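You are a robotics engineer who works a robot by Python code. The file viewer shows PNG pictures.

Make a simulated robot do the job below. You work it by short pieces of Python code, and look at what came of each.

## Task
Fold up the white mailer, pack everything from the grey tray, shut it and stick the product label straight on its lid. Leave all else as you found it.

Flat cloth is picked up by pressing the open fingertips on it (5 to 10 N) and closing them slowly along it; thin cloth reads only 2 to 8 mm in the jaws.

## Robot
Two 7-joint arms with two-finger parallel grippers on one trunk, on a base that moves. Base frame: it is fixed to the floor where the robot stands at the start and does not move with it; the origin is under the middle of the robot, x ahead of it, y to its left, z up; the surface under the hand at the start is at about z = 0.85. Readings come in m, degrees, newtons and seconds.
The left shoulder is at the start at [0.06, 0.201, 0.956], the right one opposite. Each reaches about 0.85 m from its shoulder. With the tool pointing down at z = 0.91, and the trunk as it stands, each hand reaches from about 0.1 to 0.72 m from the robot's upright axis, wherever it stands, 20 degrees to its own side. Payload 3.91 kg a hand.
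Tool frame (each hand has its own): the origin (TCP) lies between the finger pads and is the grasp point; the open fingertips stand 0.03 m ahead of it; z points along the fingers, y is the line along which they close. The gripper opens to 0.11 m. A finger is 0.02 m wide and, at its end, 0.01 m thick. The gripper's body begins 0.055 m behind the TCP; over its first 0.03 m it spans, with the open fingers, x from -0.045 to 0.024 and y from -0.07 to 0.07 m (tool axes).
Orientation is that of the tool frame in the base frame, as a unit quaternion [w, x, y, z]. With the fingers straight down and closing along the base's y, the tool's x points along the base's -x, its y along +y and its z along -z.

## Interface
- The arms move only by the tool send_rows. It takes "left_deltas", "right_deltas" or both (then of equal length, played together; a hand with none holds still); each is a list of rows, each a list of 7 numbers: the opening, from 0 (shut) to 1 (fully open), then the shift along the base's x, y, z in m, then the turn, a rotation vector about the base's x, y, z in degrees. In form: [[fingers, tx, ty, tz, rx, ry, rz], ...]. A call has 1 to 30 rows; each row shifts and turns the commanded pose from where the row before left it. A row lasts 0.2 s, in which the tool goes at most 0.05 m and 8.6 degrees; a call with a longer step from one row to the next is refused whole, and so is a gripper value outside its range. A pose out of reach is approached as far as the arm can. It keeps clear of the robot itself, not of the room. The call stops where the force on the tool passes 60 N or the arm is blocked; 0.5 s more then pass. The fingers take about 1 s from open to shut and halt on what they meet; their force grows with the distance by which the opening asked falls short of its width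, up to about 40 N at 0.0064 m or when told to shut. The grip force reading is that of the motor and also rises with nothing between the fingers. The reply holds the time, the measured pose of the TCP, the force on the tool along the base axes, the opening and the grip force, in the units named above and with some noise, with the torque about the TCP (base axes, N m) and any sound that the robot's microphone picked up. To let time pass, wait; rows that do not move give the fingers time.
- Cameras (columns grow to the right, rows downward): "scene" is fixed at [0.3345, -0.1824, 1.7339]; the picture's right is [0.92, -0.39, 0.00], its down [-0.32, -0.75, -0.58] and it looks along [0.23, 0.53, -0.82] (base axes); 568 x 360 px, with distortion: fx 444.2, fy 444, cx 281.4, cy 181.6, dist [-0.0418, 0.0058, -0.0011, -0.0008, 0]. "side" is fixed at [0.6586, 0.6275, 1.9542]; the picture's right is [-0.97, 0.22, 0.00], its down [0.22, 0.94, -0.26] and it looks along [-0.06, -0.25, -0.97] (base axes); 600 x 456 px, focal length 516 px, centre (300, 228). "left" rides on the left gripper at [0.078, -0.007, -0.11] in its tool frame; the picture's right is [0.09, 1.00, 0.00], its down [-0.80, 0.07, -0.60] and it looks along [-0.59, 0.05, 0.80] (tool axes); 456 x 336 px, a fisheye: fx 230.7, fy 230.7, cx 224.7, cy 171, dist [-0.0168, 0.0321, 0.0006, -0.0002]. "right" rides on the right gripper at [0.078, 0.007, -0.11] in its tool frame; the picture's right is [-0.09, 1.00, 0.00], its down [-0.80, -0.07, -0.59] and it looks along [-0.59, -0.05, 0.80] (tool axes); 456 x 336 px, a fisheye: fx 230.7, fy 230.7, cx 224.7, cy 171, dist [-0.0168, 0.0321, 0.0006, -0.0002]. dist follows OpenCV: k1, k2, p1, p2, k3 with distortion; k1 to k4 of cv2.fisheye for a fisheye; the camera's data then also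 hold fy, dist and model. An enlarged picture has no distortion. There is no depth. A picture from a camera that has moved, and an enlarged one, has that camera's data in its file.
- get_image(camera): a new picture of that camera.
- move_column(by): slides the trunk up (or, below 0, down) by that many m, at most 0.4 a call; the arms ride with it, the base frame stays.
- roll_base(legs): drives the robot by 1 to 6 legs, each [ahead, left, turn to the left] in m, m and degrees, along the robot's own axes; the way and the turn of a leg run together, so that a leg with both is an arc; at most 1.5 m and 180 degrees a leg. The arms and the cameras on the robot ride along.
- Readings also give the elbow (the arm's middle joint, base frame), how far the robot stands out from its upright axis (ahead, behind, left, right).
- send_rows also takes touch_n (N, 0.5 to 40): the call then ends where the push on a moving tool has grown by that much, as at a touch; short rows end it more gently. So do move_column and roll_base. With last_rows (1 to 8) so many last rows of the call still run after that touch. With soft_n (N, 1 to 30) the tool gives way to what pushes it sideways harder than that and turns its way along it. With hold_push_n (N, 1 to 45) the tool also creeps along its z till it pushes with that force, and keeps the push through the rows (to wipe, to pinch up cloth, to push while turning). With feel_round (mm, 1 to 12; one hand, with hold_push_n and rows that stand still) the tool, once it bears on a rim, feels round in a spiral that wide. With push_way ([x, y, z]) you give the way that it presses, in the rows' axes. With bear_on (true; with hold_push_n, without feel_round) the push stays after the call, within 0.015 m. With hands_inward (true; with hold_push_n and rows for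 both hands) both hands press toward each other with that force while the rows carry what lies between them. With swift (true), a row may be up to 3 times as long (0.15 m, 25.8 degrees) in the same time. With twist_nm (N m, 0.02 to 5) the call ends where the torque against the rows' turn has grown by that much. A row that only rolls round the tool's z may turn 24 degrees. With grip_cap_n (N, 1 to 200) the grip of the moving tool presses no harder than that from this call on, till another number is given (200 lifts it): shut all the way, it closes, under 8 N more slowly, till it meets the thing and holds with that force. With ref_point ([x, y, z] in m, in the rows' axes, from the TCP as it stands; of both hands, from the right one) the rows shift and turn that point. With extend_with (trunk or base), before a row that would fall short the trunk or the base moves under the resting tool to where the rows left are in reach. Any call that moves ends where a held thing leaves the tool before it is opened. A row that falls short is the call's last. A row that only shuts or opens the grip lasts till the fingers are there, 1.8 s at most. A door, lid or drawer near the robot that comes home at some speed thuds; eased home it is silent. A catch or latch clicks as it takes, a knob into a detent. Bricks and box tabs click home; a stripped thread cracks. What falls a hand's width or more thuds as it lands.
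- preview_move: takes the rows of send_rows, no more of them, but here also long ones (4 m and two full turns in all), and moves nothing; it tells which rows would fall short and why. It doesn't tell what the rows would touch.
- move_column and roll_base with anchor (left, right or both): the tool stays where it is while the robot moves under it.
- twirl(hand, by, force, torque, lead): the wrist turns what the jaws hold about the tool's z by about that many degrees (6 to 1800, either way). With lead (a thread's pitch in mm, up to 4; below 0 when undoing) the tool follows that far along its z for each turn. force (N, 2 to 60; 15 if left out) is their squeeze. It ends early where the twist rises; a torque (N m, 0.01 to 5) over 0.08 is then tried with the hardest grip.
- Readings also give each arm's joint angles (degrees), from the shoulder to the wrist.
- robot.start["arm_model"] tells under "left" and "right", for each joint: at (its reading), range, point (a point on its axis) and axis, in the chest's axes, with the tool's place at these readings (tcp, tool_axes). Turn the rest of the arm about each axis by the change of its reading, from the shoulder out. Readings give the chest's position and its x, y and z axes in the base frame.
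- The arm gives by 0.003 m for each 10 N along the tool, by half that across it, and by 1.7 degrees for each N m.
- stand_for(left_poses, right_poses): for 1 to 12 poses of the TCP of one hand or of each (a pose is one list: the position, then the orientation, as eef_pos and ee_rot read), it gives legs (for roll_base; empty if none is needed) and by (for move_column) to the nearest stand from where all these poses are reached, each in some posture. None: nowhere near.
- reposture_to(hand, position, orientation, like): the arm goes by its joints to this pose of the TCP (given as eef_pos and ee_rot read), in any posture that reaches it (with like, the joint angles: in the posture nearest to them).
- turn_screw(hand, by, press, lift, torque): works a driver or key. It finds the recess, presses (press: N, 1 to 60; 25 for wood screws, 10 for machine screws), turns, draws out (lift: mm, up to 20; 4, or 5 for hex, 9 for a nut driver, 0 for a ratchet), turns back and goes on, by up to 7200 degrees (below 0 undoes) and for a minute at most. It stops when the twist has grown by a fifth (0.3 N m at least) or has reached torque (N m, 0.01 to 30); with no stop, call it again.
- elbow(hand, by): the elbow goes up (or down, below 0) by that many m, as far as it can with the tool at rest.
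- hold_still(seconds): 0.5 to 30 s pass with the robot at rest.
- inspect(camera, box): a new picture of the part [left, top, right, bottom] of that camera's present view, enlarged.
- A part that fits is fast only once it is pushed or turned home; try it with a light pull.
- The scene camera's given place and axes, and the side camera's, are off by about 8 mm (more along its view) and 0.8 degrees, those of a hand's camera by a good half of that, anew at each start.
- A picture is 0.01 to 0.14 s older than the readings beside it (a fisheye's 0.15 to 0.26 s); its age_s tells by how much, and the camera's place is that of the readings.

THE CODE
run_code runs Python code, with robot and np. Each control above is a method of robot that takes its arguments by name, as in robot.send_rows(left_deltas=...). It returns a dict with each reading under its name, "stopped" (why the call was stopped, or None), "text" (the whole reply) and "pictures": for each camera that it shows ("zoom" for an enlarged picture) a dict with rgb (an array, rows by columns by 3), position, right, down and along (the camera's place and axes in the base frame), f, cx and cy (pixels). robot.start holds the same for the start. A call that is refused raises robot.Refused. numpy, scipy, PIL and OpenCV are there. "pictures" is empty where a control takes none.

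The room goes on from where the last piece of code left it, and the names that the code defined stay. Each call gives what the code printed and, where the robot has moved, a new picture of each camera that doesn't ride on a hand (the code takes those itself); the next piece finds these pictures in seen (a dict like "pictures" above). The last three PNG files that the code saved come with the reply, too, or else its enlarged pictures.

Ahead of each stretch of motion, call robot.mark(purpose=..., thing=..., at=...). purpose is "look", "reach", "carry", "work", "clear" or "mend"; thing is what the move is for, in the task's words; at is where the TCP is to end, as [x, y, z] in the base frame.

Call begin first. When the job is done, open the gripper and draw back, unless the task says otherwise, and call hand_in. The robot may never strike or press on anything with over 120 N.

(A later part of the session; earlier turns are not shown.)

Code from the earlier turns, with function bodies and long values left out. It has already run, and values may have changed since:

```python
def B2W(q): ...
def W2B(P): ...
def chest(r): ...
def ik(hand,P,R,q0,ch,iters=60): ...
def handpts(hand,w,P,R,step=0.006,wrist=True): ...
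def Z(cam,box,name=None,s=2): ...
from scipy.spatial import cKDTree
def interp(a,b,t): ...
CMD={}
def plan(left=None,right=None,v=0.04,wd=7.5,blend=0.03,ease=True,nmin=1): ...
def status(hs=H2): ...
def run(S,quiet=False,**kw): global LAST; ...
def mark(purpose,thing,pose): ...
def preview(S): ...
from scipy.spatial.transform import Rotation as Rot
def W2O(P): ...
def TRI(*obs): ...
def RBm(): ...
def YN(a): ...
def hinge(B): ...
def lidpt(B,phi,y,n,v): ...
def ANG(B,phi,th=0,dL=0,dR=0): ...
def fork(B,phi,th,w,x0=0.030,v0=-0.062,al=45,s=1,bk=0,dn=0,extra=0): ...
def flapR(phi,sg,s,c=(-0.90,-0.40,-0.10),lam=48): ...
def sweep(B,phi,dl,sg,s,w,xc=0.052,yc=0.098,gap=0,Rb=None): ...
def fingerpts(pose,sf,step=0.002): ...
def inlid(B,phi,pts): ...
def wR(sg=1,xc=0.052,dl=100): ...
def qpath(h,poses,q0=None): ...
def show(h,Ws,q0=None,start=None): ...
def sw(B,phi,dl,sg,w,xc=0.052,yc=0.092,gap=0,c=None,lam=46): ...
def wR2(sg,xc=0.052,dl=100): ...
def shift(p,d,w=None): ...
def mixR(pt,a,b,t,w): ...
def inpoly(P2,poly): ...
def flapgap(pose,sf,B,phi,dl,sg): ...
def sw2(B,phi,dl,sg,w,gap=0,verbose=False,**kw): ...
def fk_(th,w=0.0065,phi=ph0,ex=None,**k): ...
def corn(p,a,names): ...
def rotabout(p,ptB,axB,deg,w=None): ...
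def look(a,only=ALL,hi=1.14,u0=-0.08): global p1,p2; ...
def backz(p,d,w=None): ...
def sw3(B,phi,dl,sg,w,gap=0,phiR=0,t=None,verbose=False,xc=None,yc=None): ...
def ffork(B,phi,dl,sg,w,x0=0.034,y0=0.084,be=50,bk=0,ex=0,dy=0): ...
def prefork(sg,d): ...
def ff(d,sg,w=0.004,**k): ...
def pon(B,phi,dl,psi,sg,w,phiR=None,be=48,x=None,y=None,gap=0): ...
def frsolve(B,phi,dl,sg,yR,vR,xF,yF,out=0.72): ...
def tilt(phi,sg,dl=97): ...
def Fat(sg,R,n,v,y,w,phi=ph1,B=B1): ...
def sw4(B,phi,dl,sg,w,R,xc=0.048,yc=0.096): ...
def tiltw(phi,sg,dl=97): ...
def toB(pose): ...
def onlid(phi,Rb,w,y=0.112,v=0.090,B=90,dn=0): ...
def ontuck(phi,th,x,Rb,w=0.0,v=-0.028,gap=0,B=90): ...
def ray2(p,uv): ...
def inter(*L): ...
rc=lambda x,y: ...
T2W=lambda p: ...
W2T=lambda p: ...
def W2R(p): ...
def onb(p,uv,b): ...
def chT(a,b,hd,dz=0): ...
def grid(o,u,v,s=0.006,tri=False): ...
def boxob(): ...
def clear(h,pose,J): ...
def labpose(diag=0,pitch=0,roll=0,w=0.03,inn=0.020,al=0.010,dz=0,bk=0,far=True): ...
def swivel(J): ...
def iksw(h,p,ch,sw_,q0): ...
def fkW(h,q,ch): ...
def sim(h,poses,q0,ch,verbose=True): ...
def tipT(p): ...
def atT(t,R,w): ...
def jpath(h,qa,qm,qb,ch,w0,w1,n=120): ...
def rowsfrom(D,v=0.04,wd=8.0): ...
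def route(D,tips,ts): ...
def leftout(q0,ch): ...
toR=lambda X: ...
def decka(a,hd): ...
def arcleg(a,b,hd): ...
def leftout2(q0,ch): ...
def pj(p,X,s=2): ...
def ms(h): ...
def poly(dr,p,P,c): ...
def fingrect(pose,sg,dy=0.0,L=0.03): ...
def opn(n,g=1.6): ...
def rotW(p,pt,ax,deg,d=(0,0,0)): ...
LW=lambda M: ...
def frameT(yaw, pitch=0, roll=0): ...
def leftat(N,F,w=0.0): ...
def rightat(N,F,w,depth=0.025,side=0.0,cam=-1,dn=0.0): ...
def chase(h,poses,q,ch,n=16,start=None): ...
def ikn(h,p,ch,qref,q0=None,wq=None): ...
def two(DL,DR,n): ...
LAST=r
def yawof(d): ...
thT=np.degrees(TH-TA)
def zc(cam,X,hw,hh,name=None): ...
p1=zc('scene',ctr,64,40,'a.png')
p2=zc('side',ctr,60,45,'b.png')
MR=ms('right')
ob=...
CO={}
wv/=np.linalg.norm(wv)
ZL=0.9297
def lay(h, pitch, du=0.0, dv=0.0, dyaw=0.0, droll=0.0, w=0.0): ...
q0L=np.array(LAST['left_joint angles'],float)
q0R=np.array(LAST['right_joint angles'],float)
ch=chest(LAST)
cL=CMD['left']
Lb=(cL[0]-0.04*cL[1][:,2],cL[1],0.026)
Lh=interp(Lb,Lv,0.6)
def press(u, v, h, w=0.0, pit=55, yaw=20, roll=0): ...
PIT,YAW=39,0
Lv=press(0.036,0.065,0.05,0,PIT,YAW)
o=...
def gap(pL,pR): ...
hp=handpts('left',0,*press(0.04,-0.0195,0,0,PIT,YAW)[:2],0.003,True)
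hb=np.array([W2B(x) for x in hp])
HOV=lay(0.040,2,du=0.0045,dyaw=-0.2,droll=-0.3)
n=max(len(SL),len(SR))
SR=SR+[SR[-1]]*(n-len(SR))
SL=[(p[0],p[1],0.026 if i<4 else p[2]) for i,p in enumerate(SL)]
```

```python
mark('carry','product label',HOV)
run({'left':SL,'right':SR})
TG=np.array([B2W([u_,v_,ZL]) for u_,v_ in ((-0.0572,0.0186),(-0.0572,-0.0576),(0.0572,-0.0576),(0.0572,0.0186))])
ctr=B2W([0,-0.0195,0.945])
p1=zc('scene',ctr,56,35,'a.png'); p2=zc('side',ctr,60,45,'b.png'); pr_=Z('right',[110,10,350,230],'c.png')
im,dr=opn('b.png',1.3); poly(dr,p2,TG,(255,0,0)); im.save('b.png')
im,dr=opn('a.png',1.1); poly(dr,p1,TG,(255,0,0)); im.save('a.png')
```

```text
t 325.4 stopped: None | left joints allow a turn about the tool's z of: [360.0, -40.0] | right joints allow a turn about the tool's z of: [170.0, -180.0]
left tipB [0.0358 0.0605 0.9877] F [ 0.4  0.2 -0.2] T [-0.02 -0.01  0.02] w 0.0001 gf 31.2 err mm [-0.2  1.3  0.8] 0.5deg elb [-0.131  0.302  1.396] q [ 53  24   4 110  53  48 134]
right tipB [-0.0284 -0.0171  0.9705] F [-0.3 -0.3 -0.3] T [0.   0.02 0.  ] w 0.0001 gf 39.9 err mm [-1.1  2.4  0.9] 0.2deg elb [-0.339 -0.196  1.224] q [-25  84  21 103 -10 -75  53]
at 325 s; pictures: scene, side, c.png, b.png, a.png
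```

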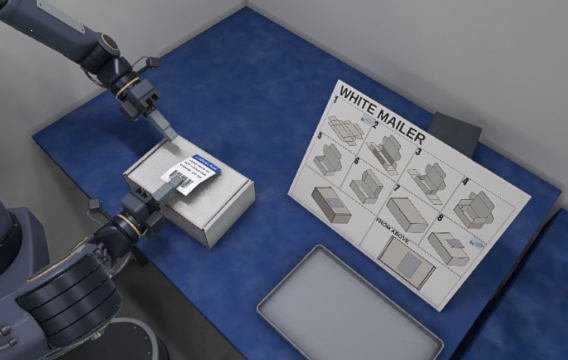

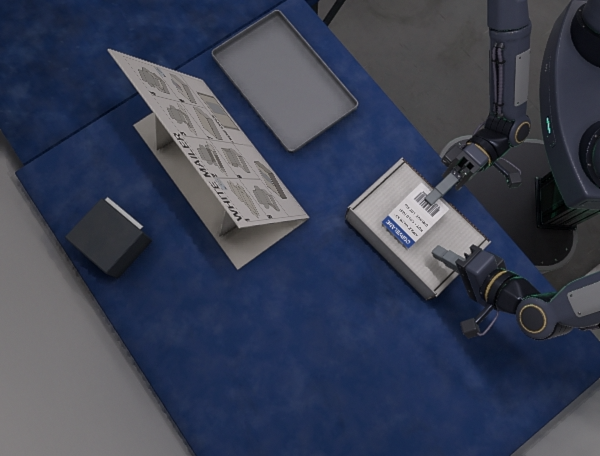

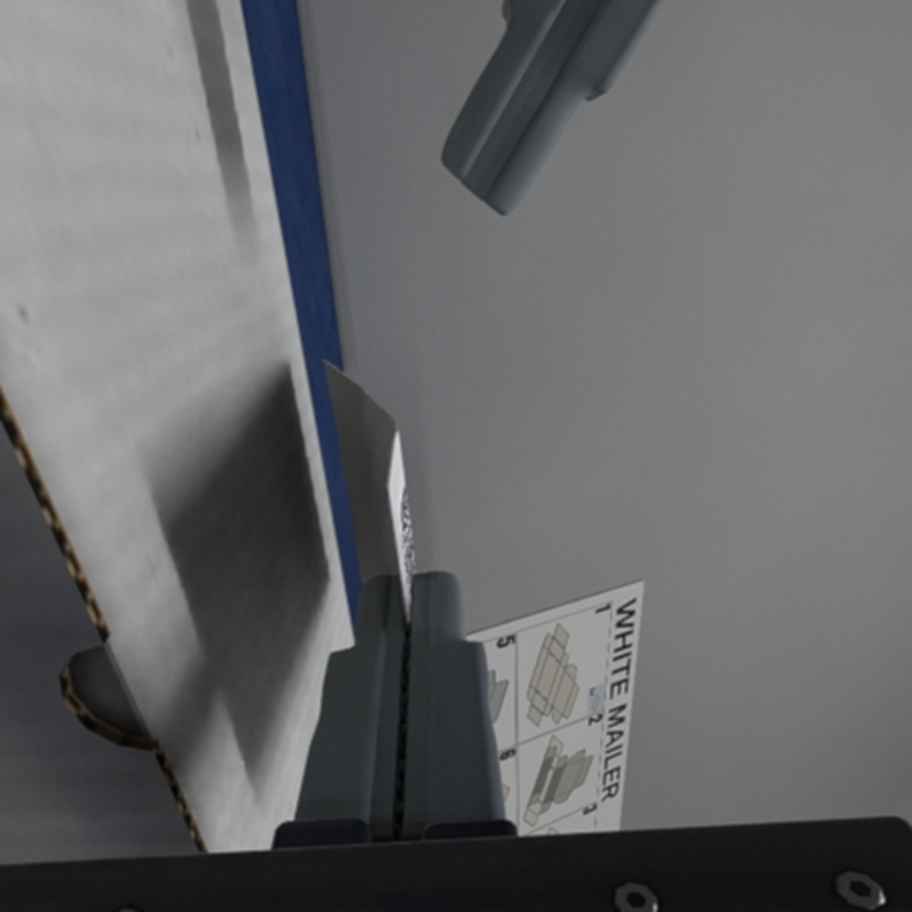

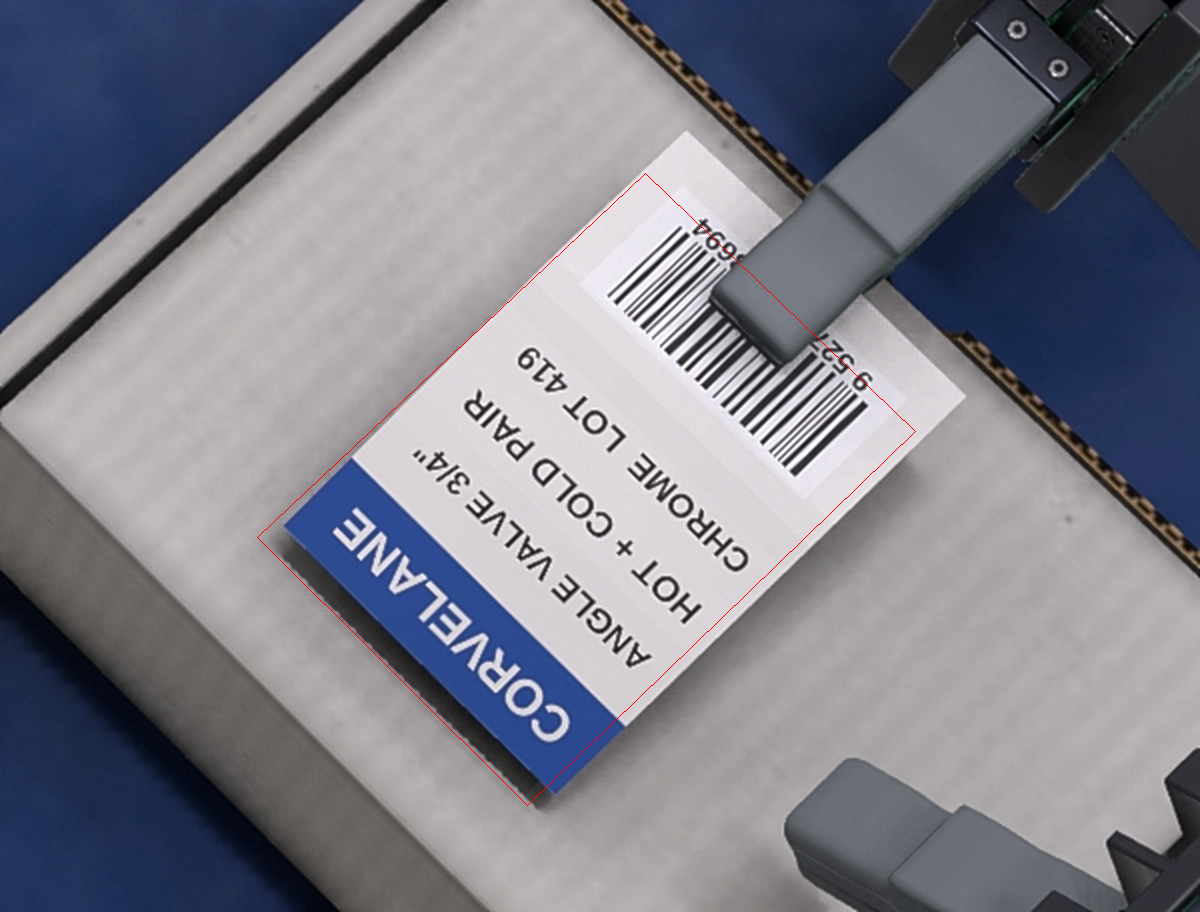

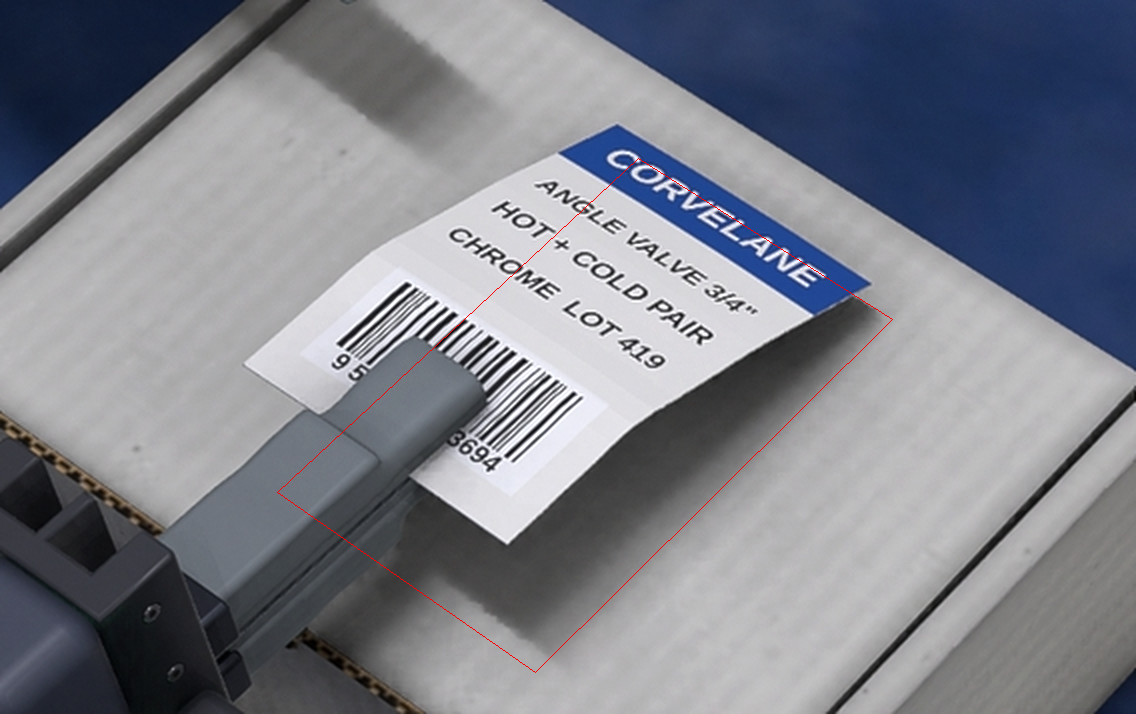

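```python
ob={'NR':((509,545),(686,130)),'NL':((243,364),(967,396)),'FR':((872,284),(283,524)),'FL':((617,124),(556,794)),'HR':((815,315),(351,456)),'HL':((558,154),(626,726))}
CO={}
for k,(a,b) in ob.items():
    X,res=TRI((p1,a),(p2,b)); CO[k]=W2B(X); print(k,np.round(CO[k]-[0,0,ZL],4),round(res,4))
print('yaw far',yawof(CO['FL']-CO['FR'])-90,'near',yawof(CO['NL']-CO['NR'])-90,'hdr',yawof(CO['HL']-CO['HR'])-90,'L',yawof(CO['FL']-CO['NL']),'R',yawof(CO['FR']-CO['NR']))
print(np.linalg.norm(CO['FL']-CO['FR']),np.linalg.norm(CO['NL']-CO['NR']))
for nm,a,b in (('speck1',(137,449),(1068,519)),): X,res=TRI((p1,a),(p2,b)); print(nm,np.round(W2B(X),4),res)
```

```text
NR [-0.0526 -0.055   0.0411] 0.0002
NL [-0.0528  0.021   0.0412] 0.0001
FR [ 0.0554 -0.055   0.0131] 0.0001
FL [0.0553 0.021  0.0126] 0.0001
HR [ 0.0379 -0.055   0.0209] 0.0001
HL [0.0376 0.0209 0.0199] 0.0002
yaw far 0.08621727637093102 near 0.13530984883638553 hdr 0.22181612848864063 L -0.005385016788736416 R -0.009521459572408556
0.07600814670155728 0.0759989750083557
speck1 [-0.0668  0.0525  0.9282] 4.6989843875489306e-07
at 325 s; pictures: none, as the robot has not moved
```

```python
kw_=dict(dv=-0.0024,dyaw=-0.3,droll=-0.1)
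SR=[lay(h_,p_,du=d_,**kw_) for h_,p_,d_ in ((0.0365,2,0.0055),(0.032,2,0.006),(0.028,2,0.006),(0.025,2.5,0.0055),(0.022,4,0.0046),(0.019,6,0.0036),(0.016,8.5,0.0026),(0.0135,11,0.0018),(0.0125,12,0.0014))]
Lp=press(0.038,-0.0205,0.012,0,PIT,YAW)
SL=list(plan(left=[press(0.038,0.0,0.035,0,PIT,YAW),Lp],v=0.012,nmin=len(SR))['left']); print(len(SL))
n=max(len(SL),len(SR)); SL=[CMD['left']]*(n-len(SL))+SL; SR=SR+[SR[-1]]*(n-len(SR))
mark('carry','product label',SR[-1])
run({'left':SL,'right':SR})
p1=zc('scene',ctr,56,35,'a.png'); p2=zc('side',ctr,60,45,'b.png'); pr_=Z('right',[110,10,350,230],'c.png')
im,dr=opn('b.png',1.3); poly(dr,p2,TG,(255,0,0)); im.save('b.png')
im,dr=opn('a.png',1.1); poly(dr,p1,TG,(255,0,0)); im.save('a.png')
```

```text
10
t 327.6 stopped: None | left joints allow a turn about the tool's z of: [360.0, -40.0] | right joints allow a turn about the tool's z of: [180.0, -170.0]
left tipB [ 0.0382 -0.0265  0.949 ] F [0.  0.4 0.2] T [-0.02 -0.02 -0.03] w 0.0001 gf 31.3 err mm [ 0.2 -0.2  0.1] 0.5deg elb [-0.084  0.276  1.36 ] q [ 46  34  11 108  60  34 133]
right tipB [-0.0313 -0.0197  0.9432] F [-0.5  0.1  0.9] T [-0.    0.01  0.  ] w 0.0001 gf 39.5 err mm [-1.   2.1  1. ] 0.2deg elb [-0.34  -0.198  1.237] q [-25  82  21 104  -3 -66  51]
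at 328 s; pictures: scene, side, c.png, b.png, a.png
```

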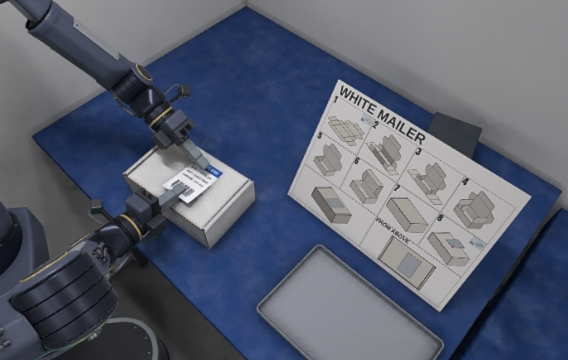

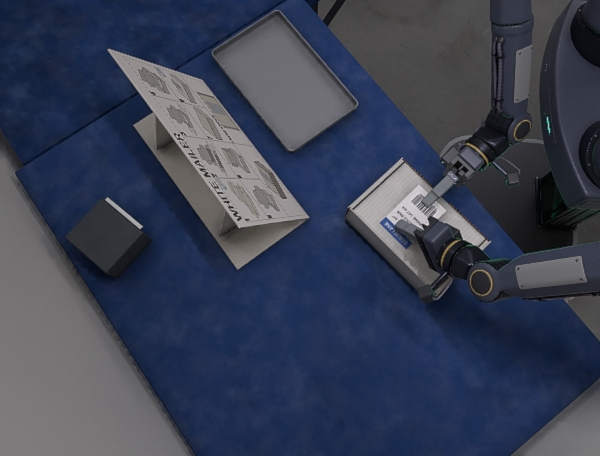

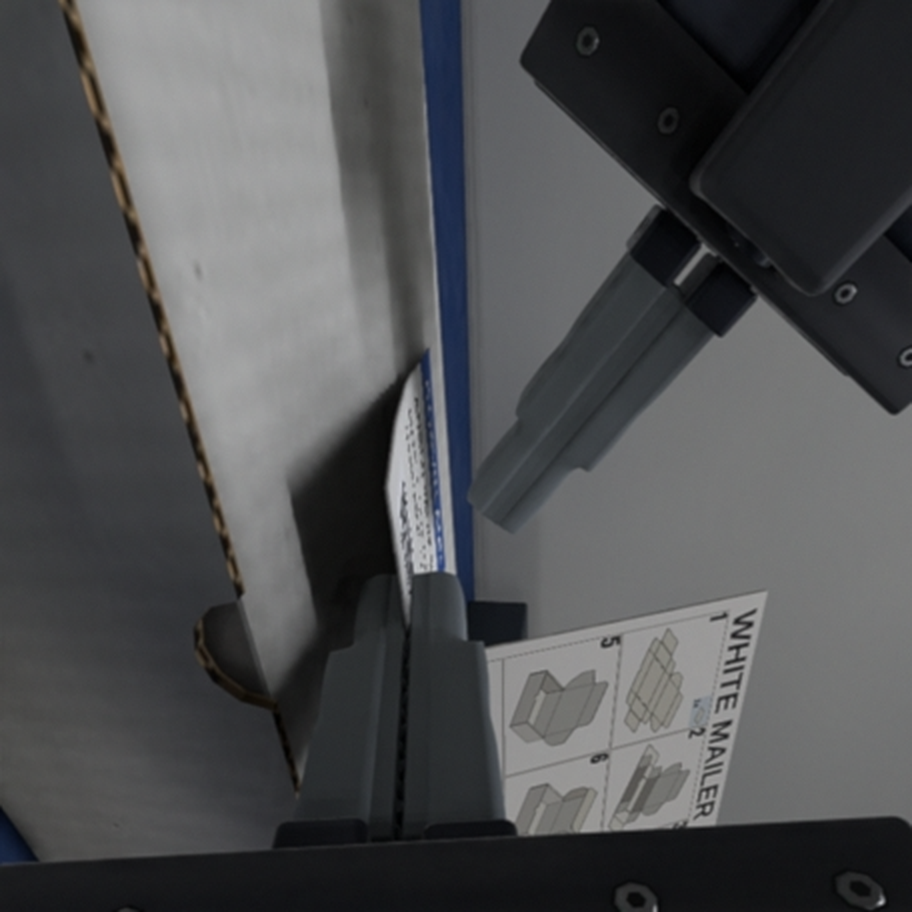

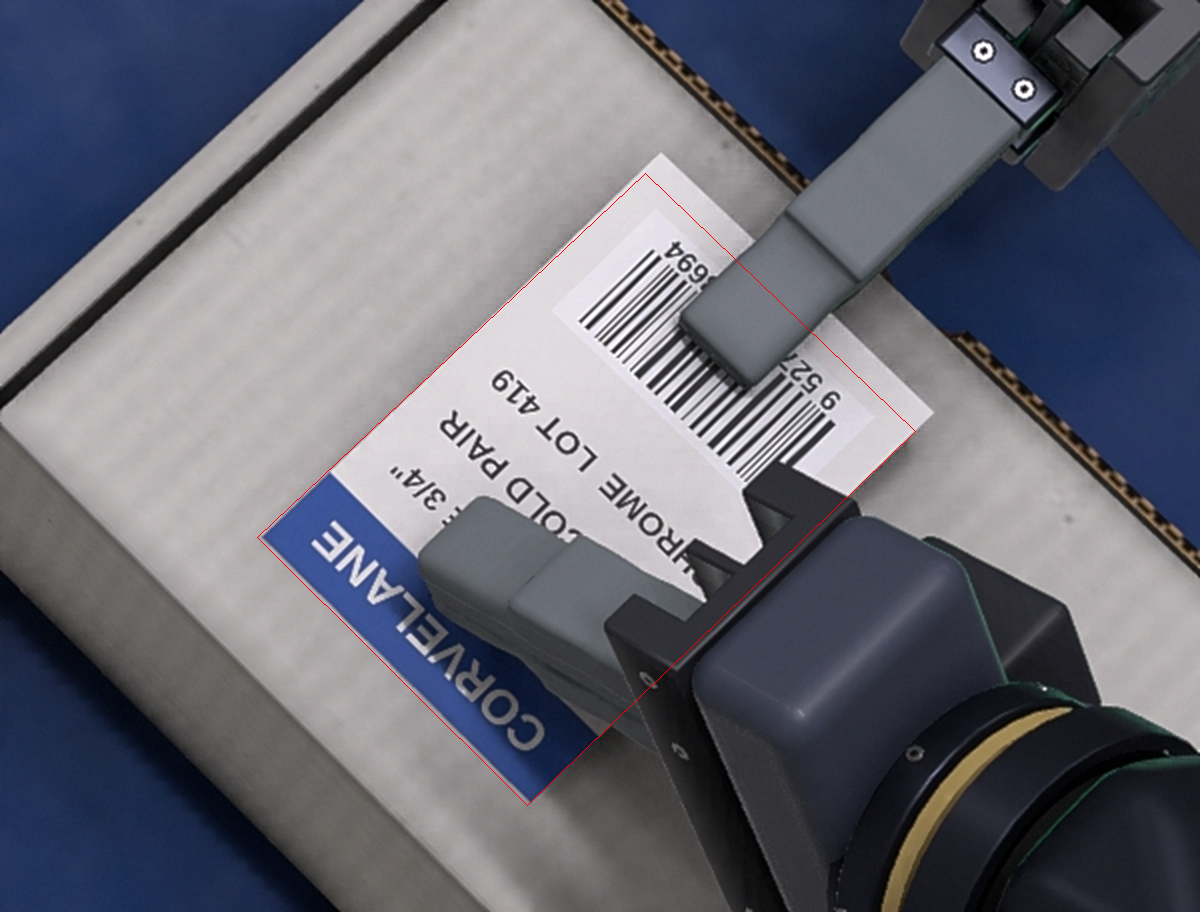

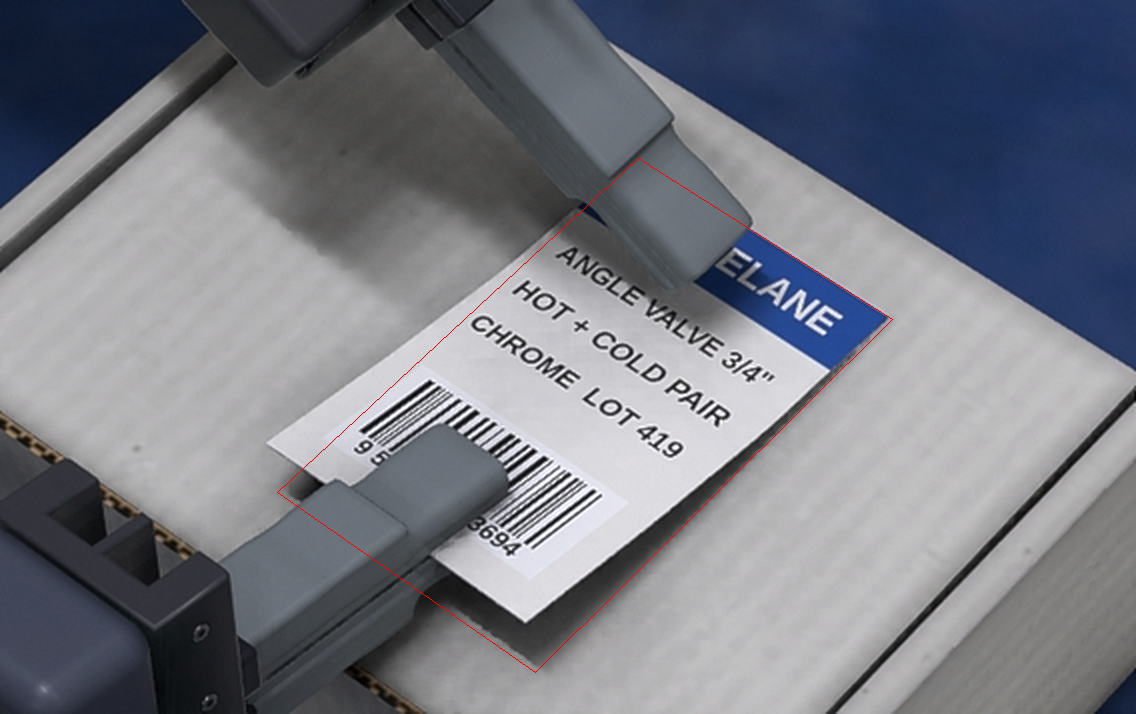

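```python
SL=[press(0.040,-0.0203,h_,0,PIT,YAW) for h_ in (0.008,0.005,0.0025,0.0005,-0.001,-0.0025,-0.004,-0.0055,-0.007)]
mark('work','product label',SL[3])
run({'left':SL},touch_n=5)
print(LAST['text'][:600])
p1=zc('scene',ctr,80,50,'a.png'); p2=zc('side',ctr,60,45,'b.png'); pr_=Z('right',[110,10,350,230],'c.png')
im,dr=opn('b.png',1.3); poly(dr,p2,TG,(255,0,0)); im.save('b.png')
im,dr=opn('a.png',1.1); poly(dr,p1,TG,(255,0,0)); im.save('a.png')
```

```text
t 329.5 stopped: stopped in row 7 (left hand): the force on the tool changed by as much as was asked; the commanded pose now lies on the row's line, as far along as the tool got | left joints allow a turn about the tool's z of: [360.0, -40.0] | stopped in row 7 (left hand): the force on the tool changed by as much as was asked; the commanded pose now lies on the row's line, as far along as the tool got
left tipB [ 0.0398 -0.0259  0.9371] F [-0.6 -0.4  1.4] T [-0.08 -0.01  0.03] w 0.0001 gf 30.8 err mm [-0.1  0.   0.3] 0.0deg elb [-0.078  0.275  1.348] q [ 47  36  11 108  61  34 131]
t: 329.5
left_eef_pos: [0.3998, 0.4349, 0.9558]
left_ee_rot: [0.42, 0.87, 0.233, 0.112]
left_contact_force: [-0.3, -0.6, 1.4]
left_wrist_torque: [-0.06, -0.05, 0.03]
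left_gripper_width: 0.0001
left_finger_force: 30.8
left_joint angles: [46.9, 35.7, 11.0, 107.7, 60.7, 34.1, 130.6]
left_elbow: [0.1595, 0.6164, 1.3481]
right_eef_pos: [0.3212, 0.3699, 0.9493]
right_ee_rot: [0.317, 0.389, 0.672, 0.545]
right_contact_force: [-0.3, -1.0, -1.0]
right_wrist_torque: [0.03, 0.01, 0.0]
right_gripper_width: 0.0001
right_finger_force: 40.0
right_joint angles: [-24.7, 81.9, 21.3, 104.2, -3.2, -66.3, 51.0]
ri
at 330 s; pictures: scene, side, c.png, b.png, a.png
```

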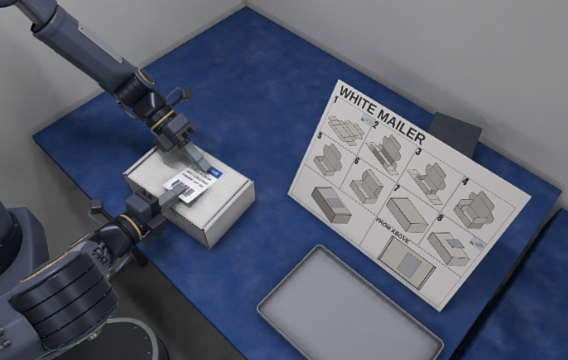

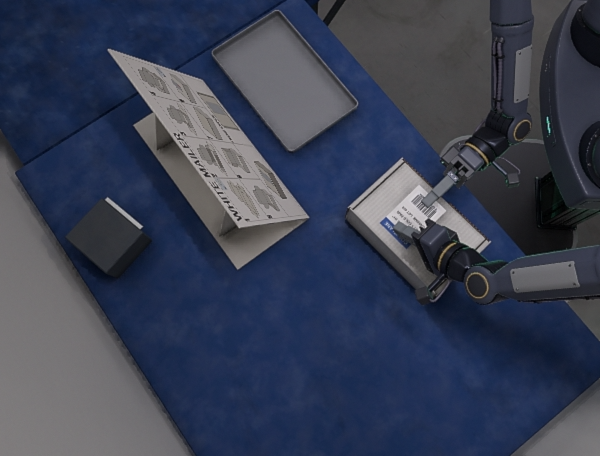

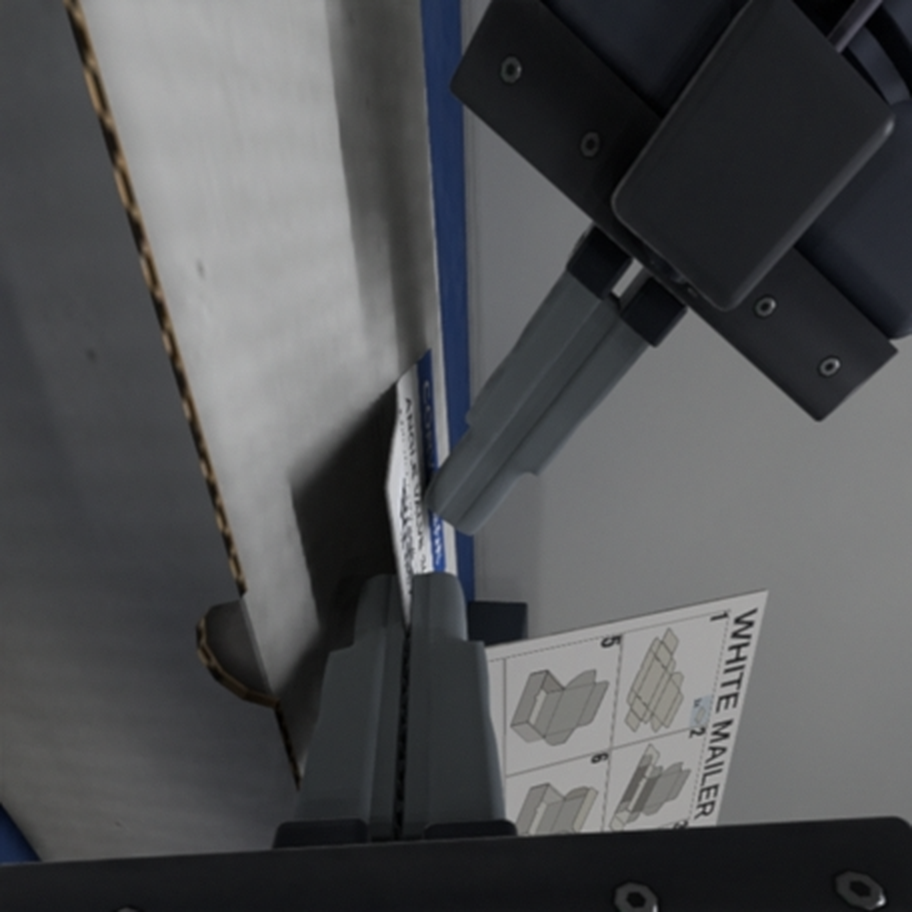

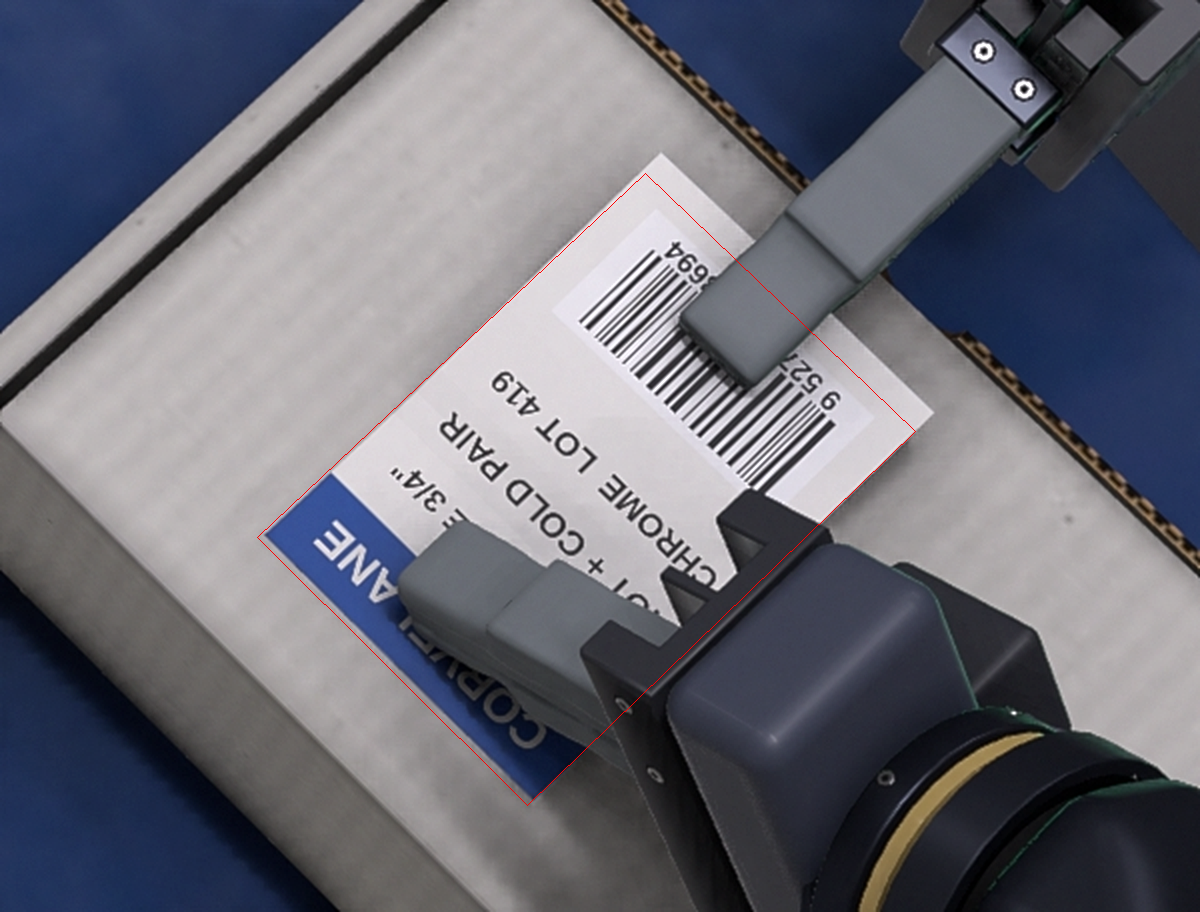

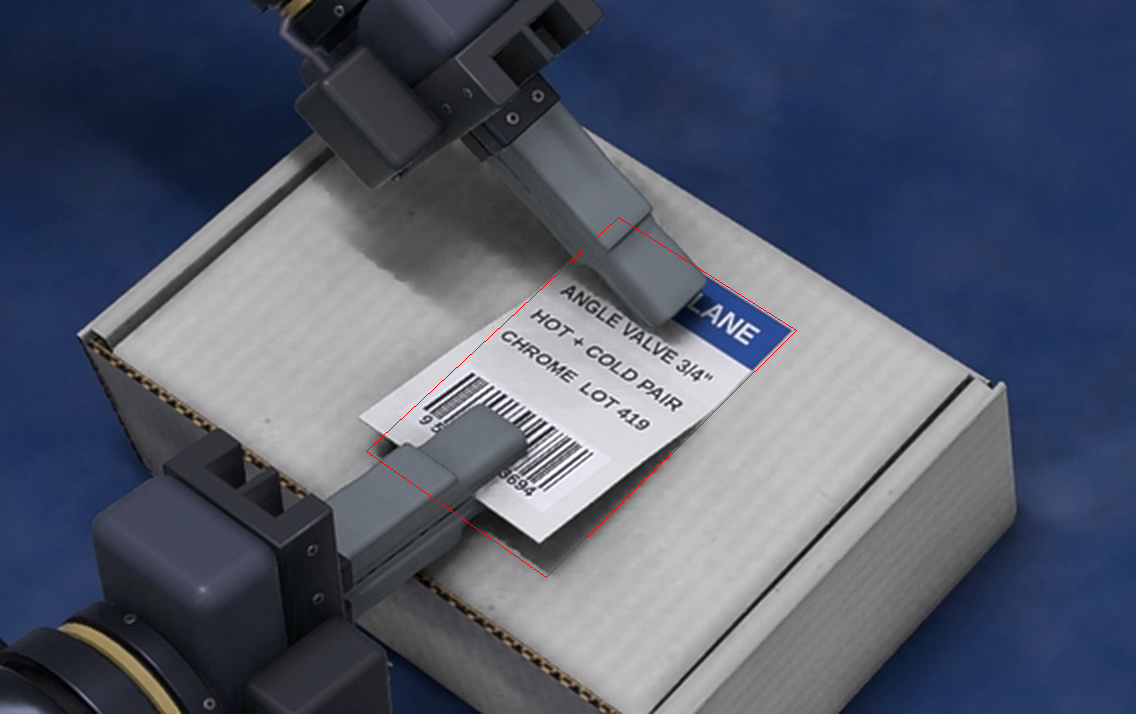

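```python
mark('work','product label',CMD['left'])
run({'left':[CMD['left']]*4},hold_push_n=6,bear_on=True,push_way=[0,0,-1])
SR=[lay(0.0145,12,du=0.0014,w=0.008,**kw_),lay(0.0165,12,du=0.0014,w=0.008,**kw_),lay(0.0165,12,du=0.0014,w=0.008,**kw_),
    lay(0.017,12,du=-0.005,w=0.008,**kw_),lay(0.0178,12,du=-0.015,w=0.008,**kw_),lay(0.019,12,du=-0.027,w=0.008,**kw_),lay(0.023,13,du=-0.043,w=0.008,**kw_),
    lay(0.034,15,du=-0.062,w=0.012,**kw_),lay(0.05,18,du=-0.078,dv=-0.012,w=0.03),lay(0.068,22,du=-0.088,dv=-0.03,w=0.05),lay(0.086,26,du=-0.092,dv=-0.055,w=0.07),lay(0.102,30,du=-0.092,dv=-0.08,w=0.09),lay(0.11,32,du=-0.092,dv=-0.093,w=0.10)]
q0R=np.array(LAST['right_joint angles'],float); ch=chest(LAST); q=q0R
for p in SR:
    res=ik('right',p[0],p[1],q,ch); q=res[0]
print(np.round(q),res[1])
for p in SR[2:]:
    hb=np.array([W2B(x) for x in handpts('right',p[2],p[0],p[1],0.004,True)]); m=(hb[:,0]>-0.083)&(abs(hb[:,1])<0.127)
    print(round(hb[m,2].min()-ZL,4) if m.any() else None,end=' ')
preview({'right':SR})
```

```text
t 330.7 stopped: None | left joints allow a turn about the tool's z of: [360.0, -50.0]
left tipB [ 0.0398 -0.0259  0.9368] F [1.  0.3 7. ] T [-0.1  -0.06  0.04] w 0.0001 gf 30.5 err mm [0.1 0.6 1.5] 0.0deg elb [-0.075  0.277  1.35 ] q [ 47  36  11 108  61  34 130]
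[-17.  43.  22. 122.  20. -30.  42.] 4.8126164969979226e-06
0.0015 0.002 0.0028 0.0053 0.0093 None None None None None None preview: every row is in reach
at 331 s; pictures: scene, side
```

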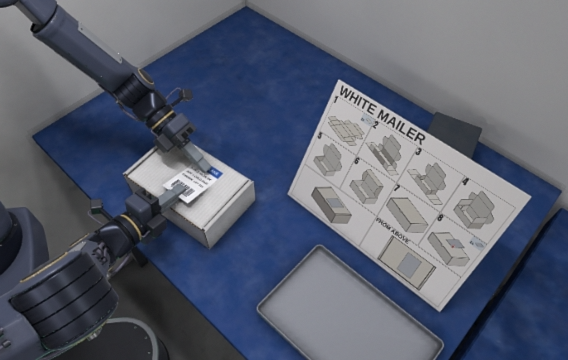

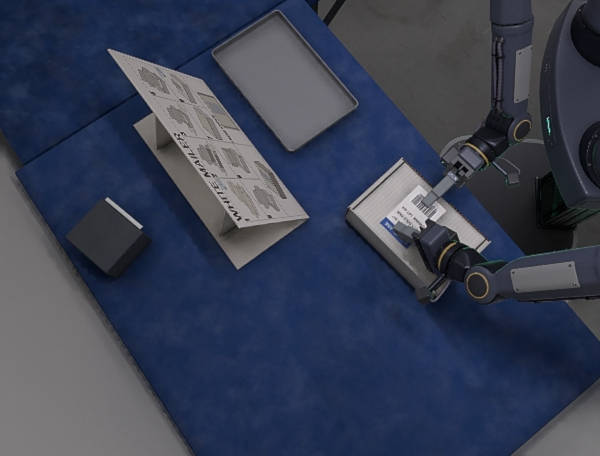

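```python
SR=SR[:8]+[lay(0.05,18,du=-0.08,dv=-0.006,w=0.03),lay(0.066,21,du=-0.096,dv=-0.011,w=0.05),lay(0.081,24,du=-0.108,dv=-0.016,w=0.07),lay(0.09,26,du=-0.113,dv=-0.02,w=0.08)]
mark('clear','product label',SR[-1])
run({'right':SR})
status()
p1=zc('scene',ctr,80,50,'a.png'); p2=zc('side',ctr,60,45,'b.png'); pr_=Z('right',[60,60,340,300],'c.png')
im,dr=opn('b.png',1.3); poly(dr,p2,TG,(255,0,0)); im.save('b.png')
im,dr=opn('a.png',1.1); poly(dr,p1,TG,(255,0,0)); im.save('a.png')
```

```text
t 333.6 stopped: None | right joints allow a turn about the tool's z of: [210.0, -240.0]
right tipB [-0.1457 -0.0389  1.0222] F [-1.   1.1 -0.7] T [ 0.01  0.   -0.01] w 0.0794 gf 0.0 err mm [-1.1  0.6  2.2] 0.6deg elb [-0.439 -0.219  1.362] q [-22  54  28 130  18 -56  45]
left tipB [ 0.0397 -0.0259  0.9367] F [1.  1.3 6.6] T [-0.09 -0.06  0.03] w 0.0001 gf 31.4 err mm [0.1 0.6 1.4] 0.0deg elb [-0.075  0.277  1.35 ] q [ 47  36  11 108  61  34 130]
right tipB [-0.1457 -0.0389  1.0222] F [-1.   1.1 -0.7] T [ 0.01  0.   -0.01] w 0.0794 gf 0.0 err mm [-1.1  0.6  2.2] 0.6deg elb [-0.439 -0.219  1.362] q [-22  54  28 130  18 -56  45]
at 334 s; pictures: scene, side, c.png, b.png, a.png
```

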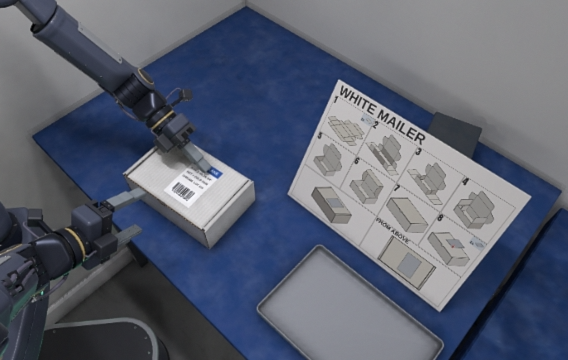

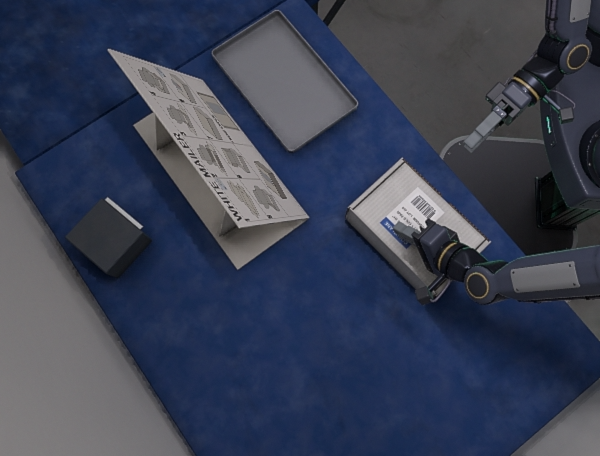

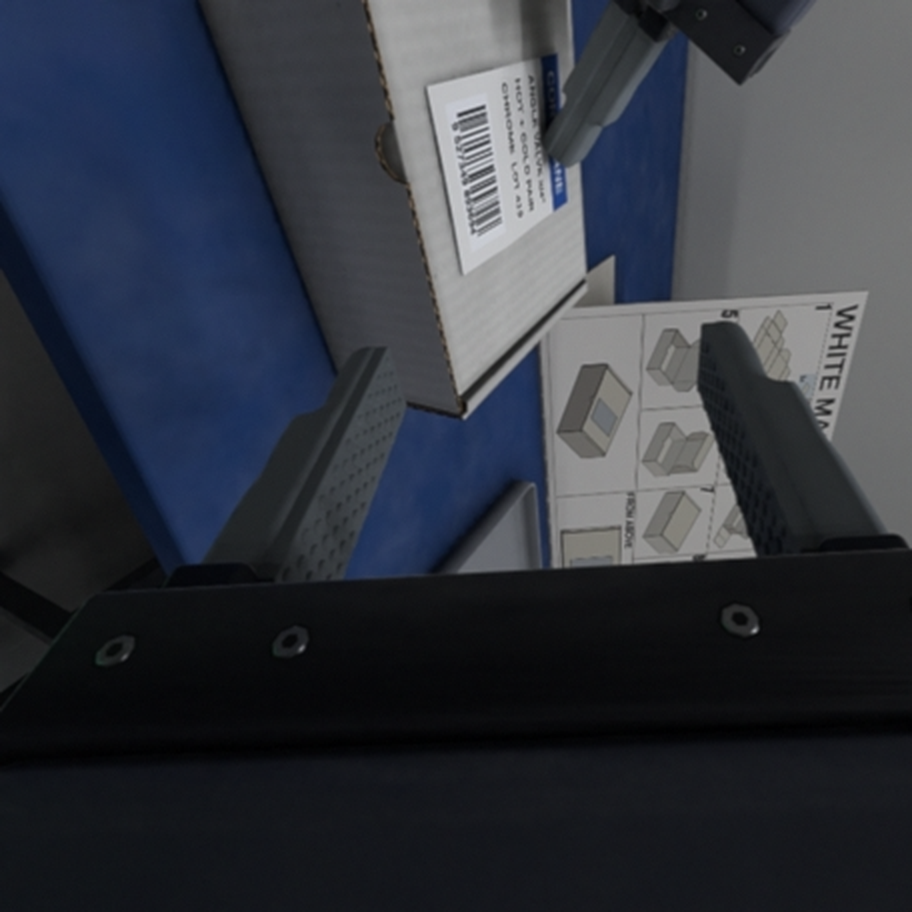

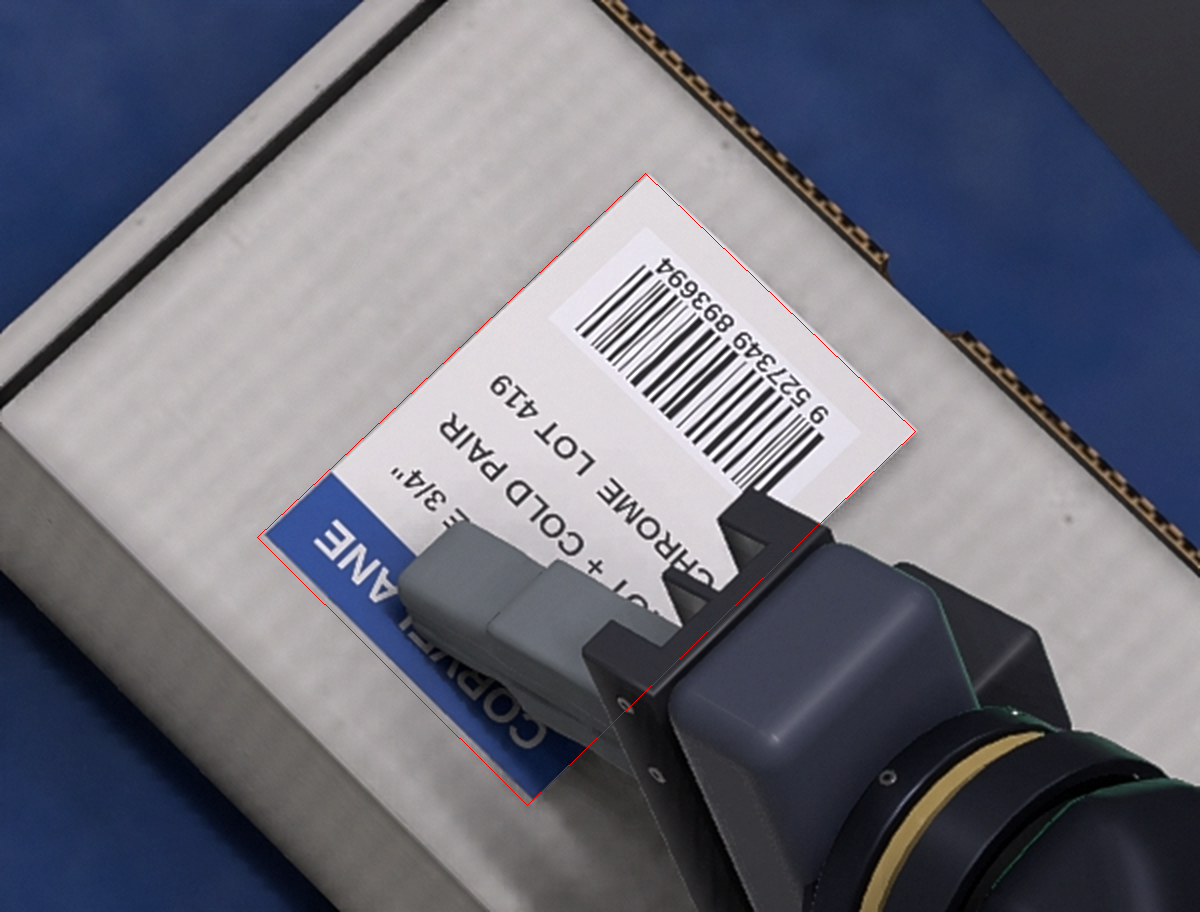

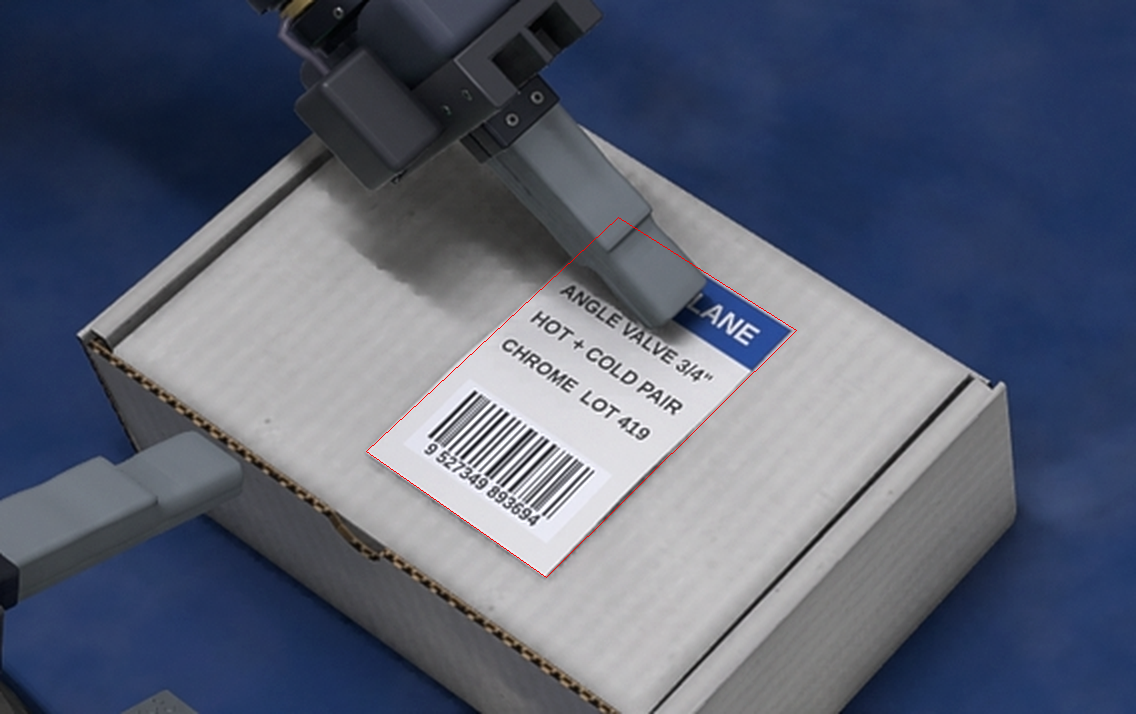

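```python
cL=CMD['left']
def wp(du,dv): return (cL[0]+RBm()@np.array([du,dv,0]),cL[1],0.0)
S=plan(left=[wp(-0.084,0)],v=0.009)
S['left']=list(S['left'])+[S['left'][-1]]
mark('work','product label',S['left'][-1])
run(S,hold_push_n=6,bear_on=True,push_way=[0,0,-1]); print(LAST['text'][:300])
p1=zc('scene',ctr,80,50,'a.png'); p2=zc('side',ctr,60,45,'b.png'); pr_=Z('right',[130,40,290,180],'c.png')
im,dr=opn('b.png',1.3); poly(dr,p2,TG,(255,0,0)); im.save('b.png')
im,dr=opn('a.png',1.1); poly(dr,p1,TG,(255,0,0)); im.save('a.png')
```

```text
t 336.1 stopped: None | left joints allow a turn about the tool's z of: [360.0, -60.0]
left tipB [-0.0411 -0.0269  0.9381] F [ 3.5 -0.1  5.1] T [-0.12 -0.11  0.1 ] w 0.0001 gf 30.6 err mm [0.5 0.4 1.1] 0.0deg elb [-0.093  0.299  1.36 ] q [ 53  33  20 124  79  25 109]
t: 336.1
left_eef_pos: [0.3301, 0.3936, 0.9568]
left_ee_rot: [0.418, 0.871, 0.232, 0.114]
left_contact_force: [3.1, 1.7, 5.1]
left_still pressing with: 6
left_wrist_torque: [-0.05, -0.15, 0.1]
left_gripper_width: 0.0001
left_finger_force: 30.6
left_joint angles: [53.0, 32.8, 19.7, 124.4, 78.9, 25.3,
at 336 s; pictures: scene, side, c.png, b.png, a.png
```

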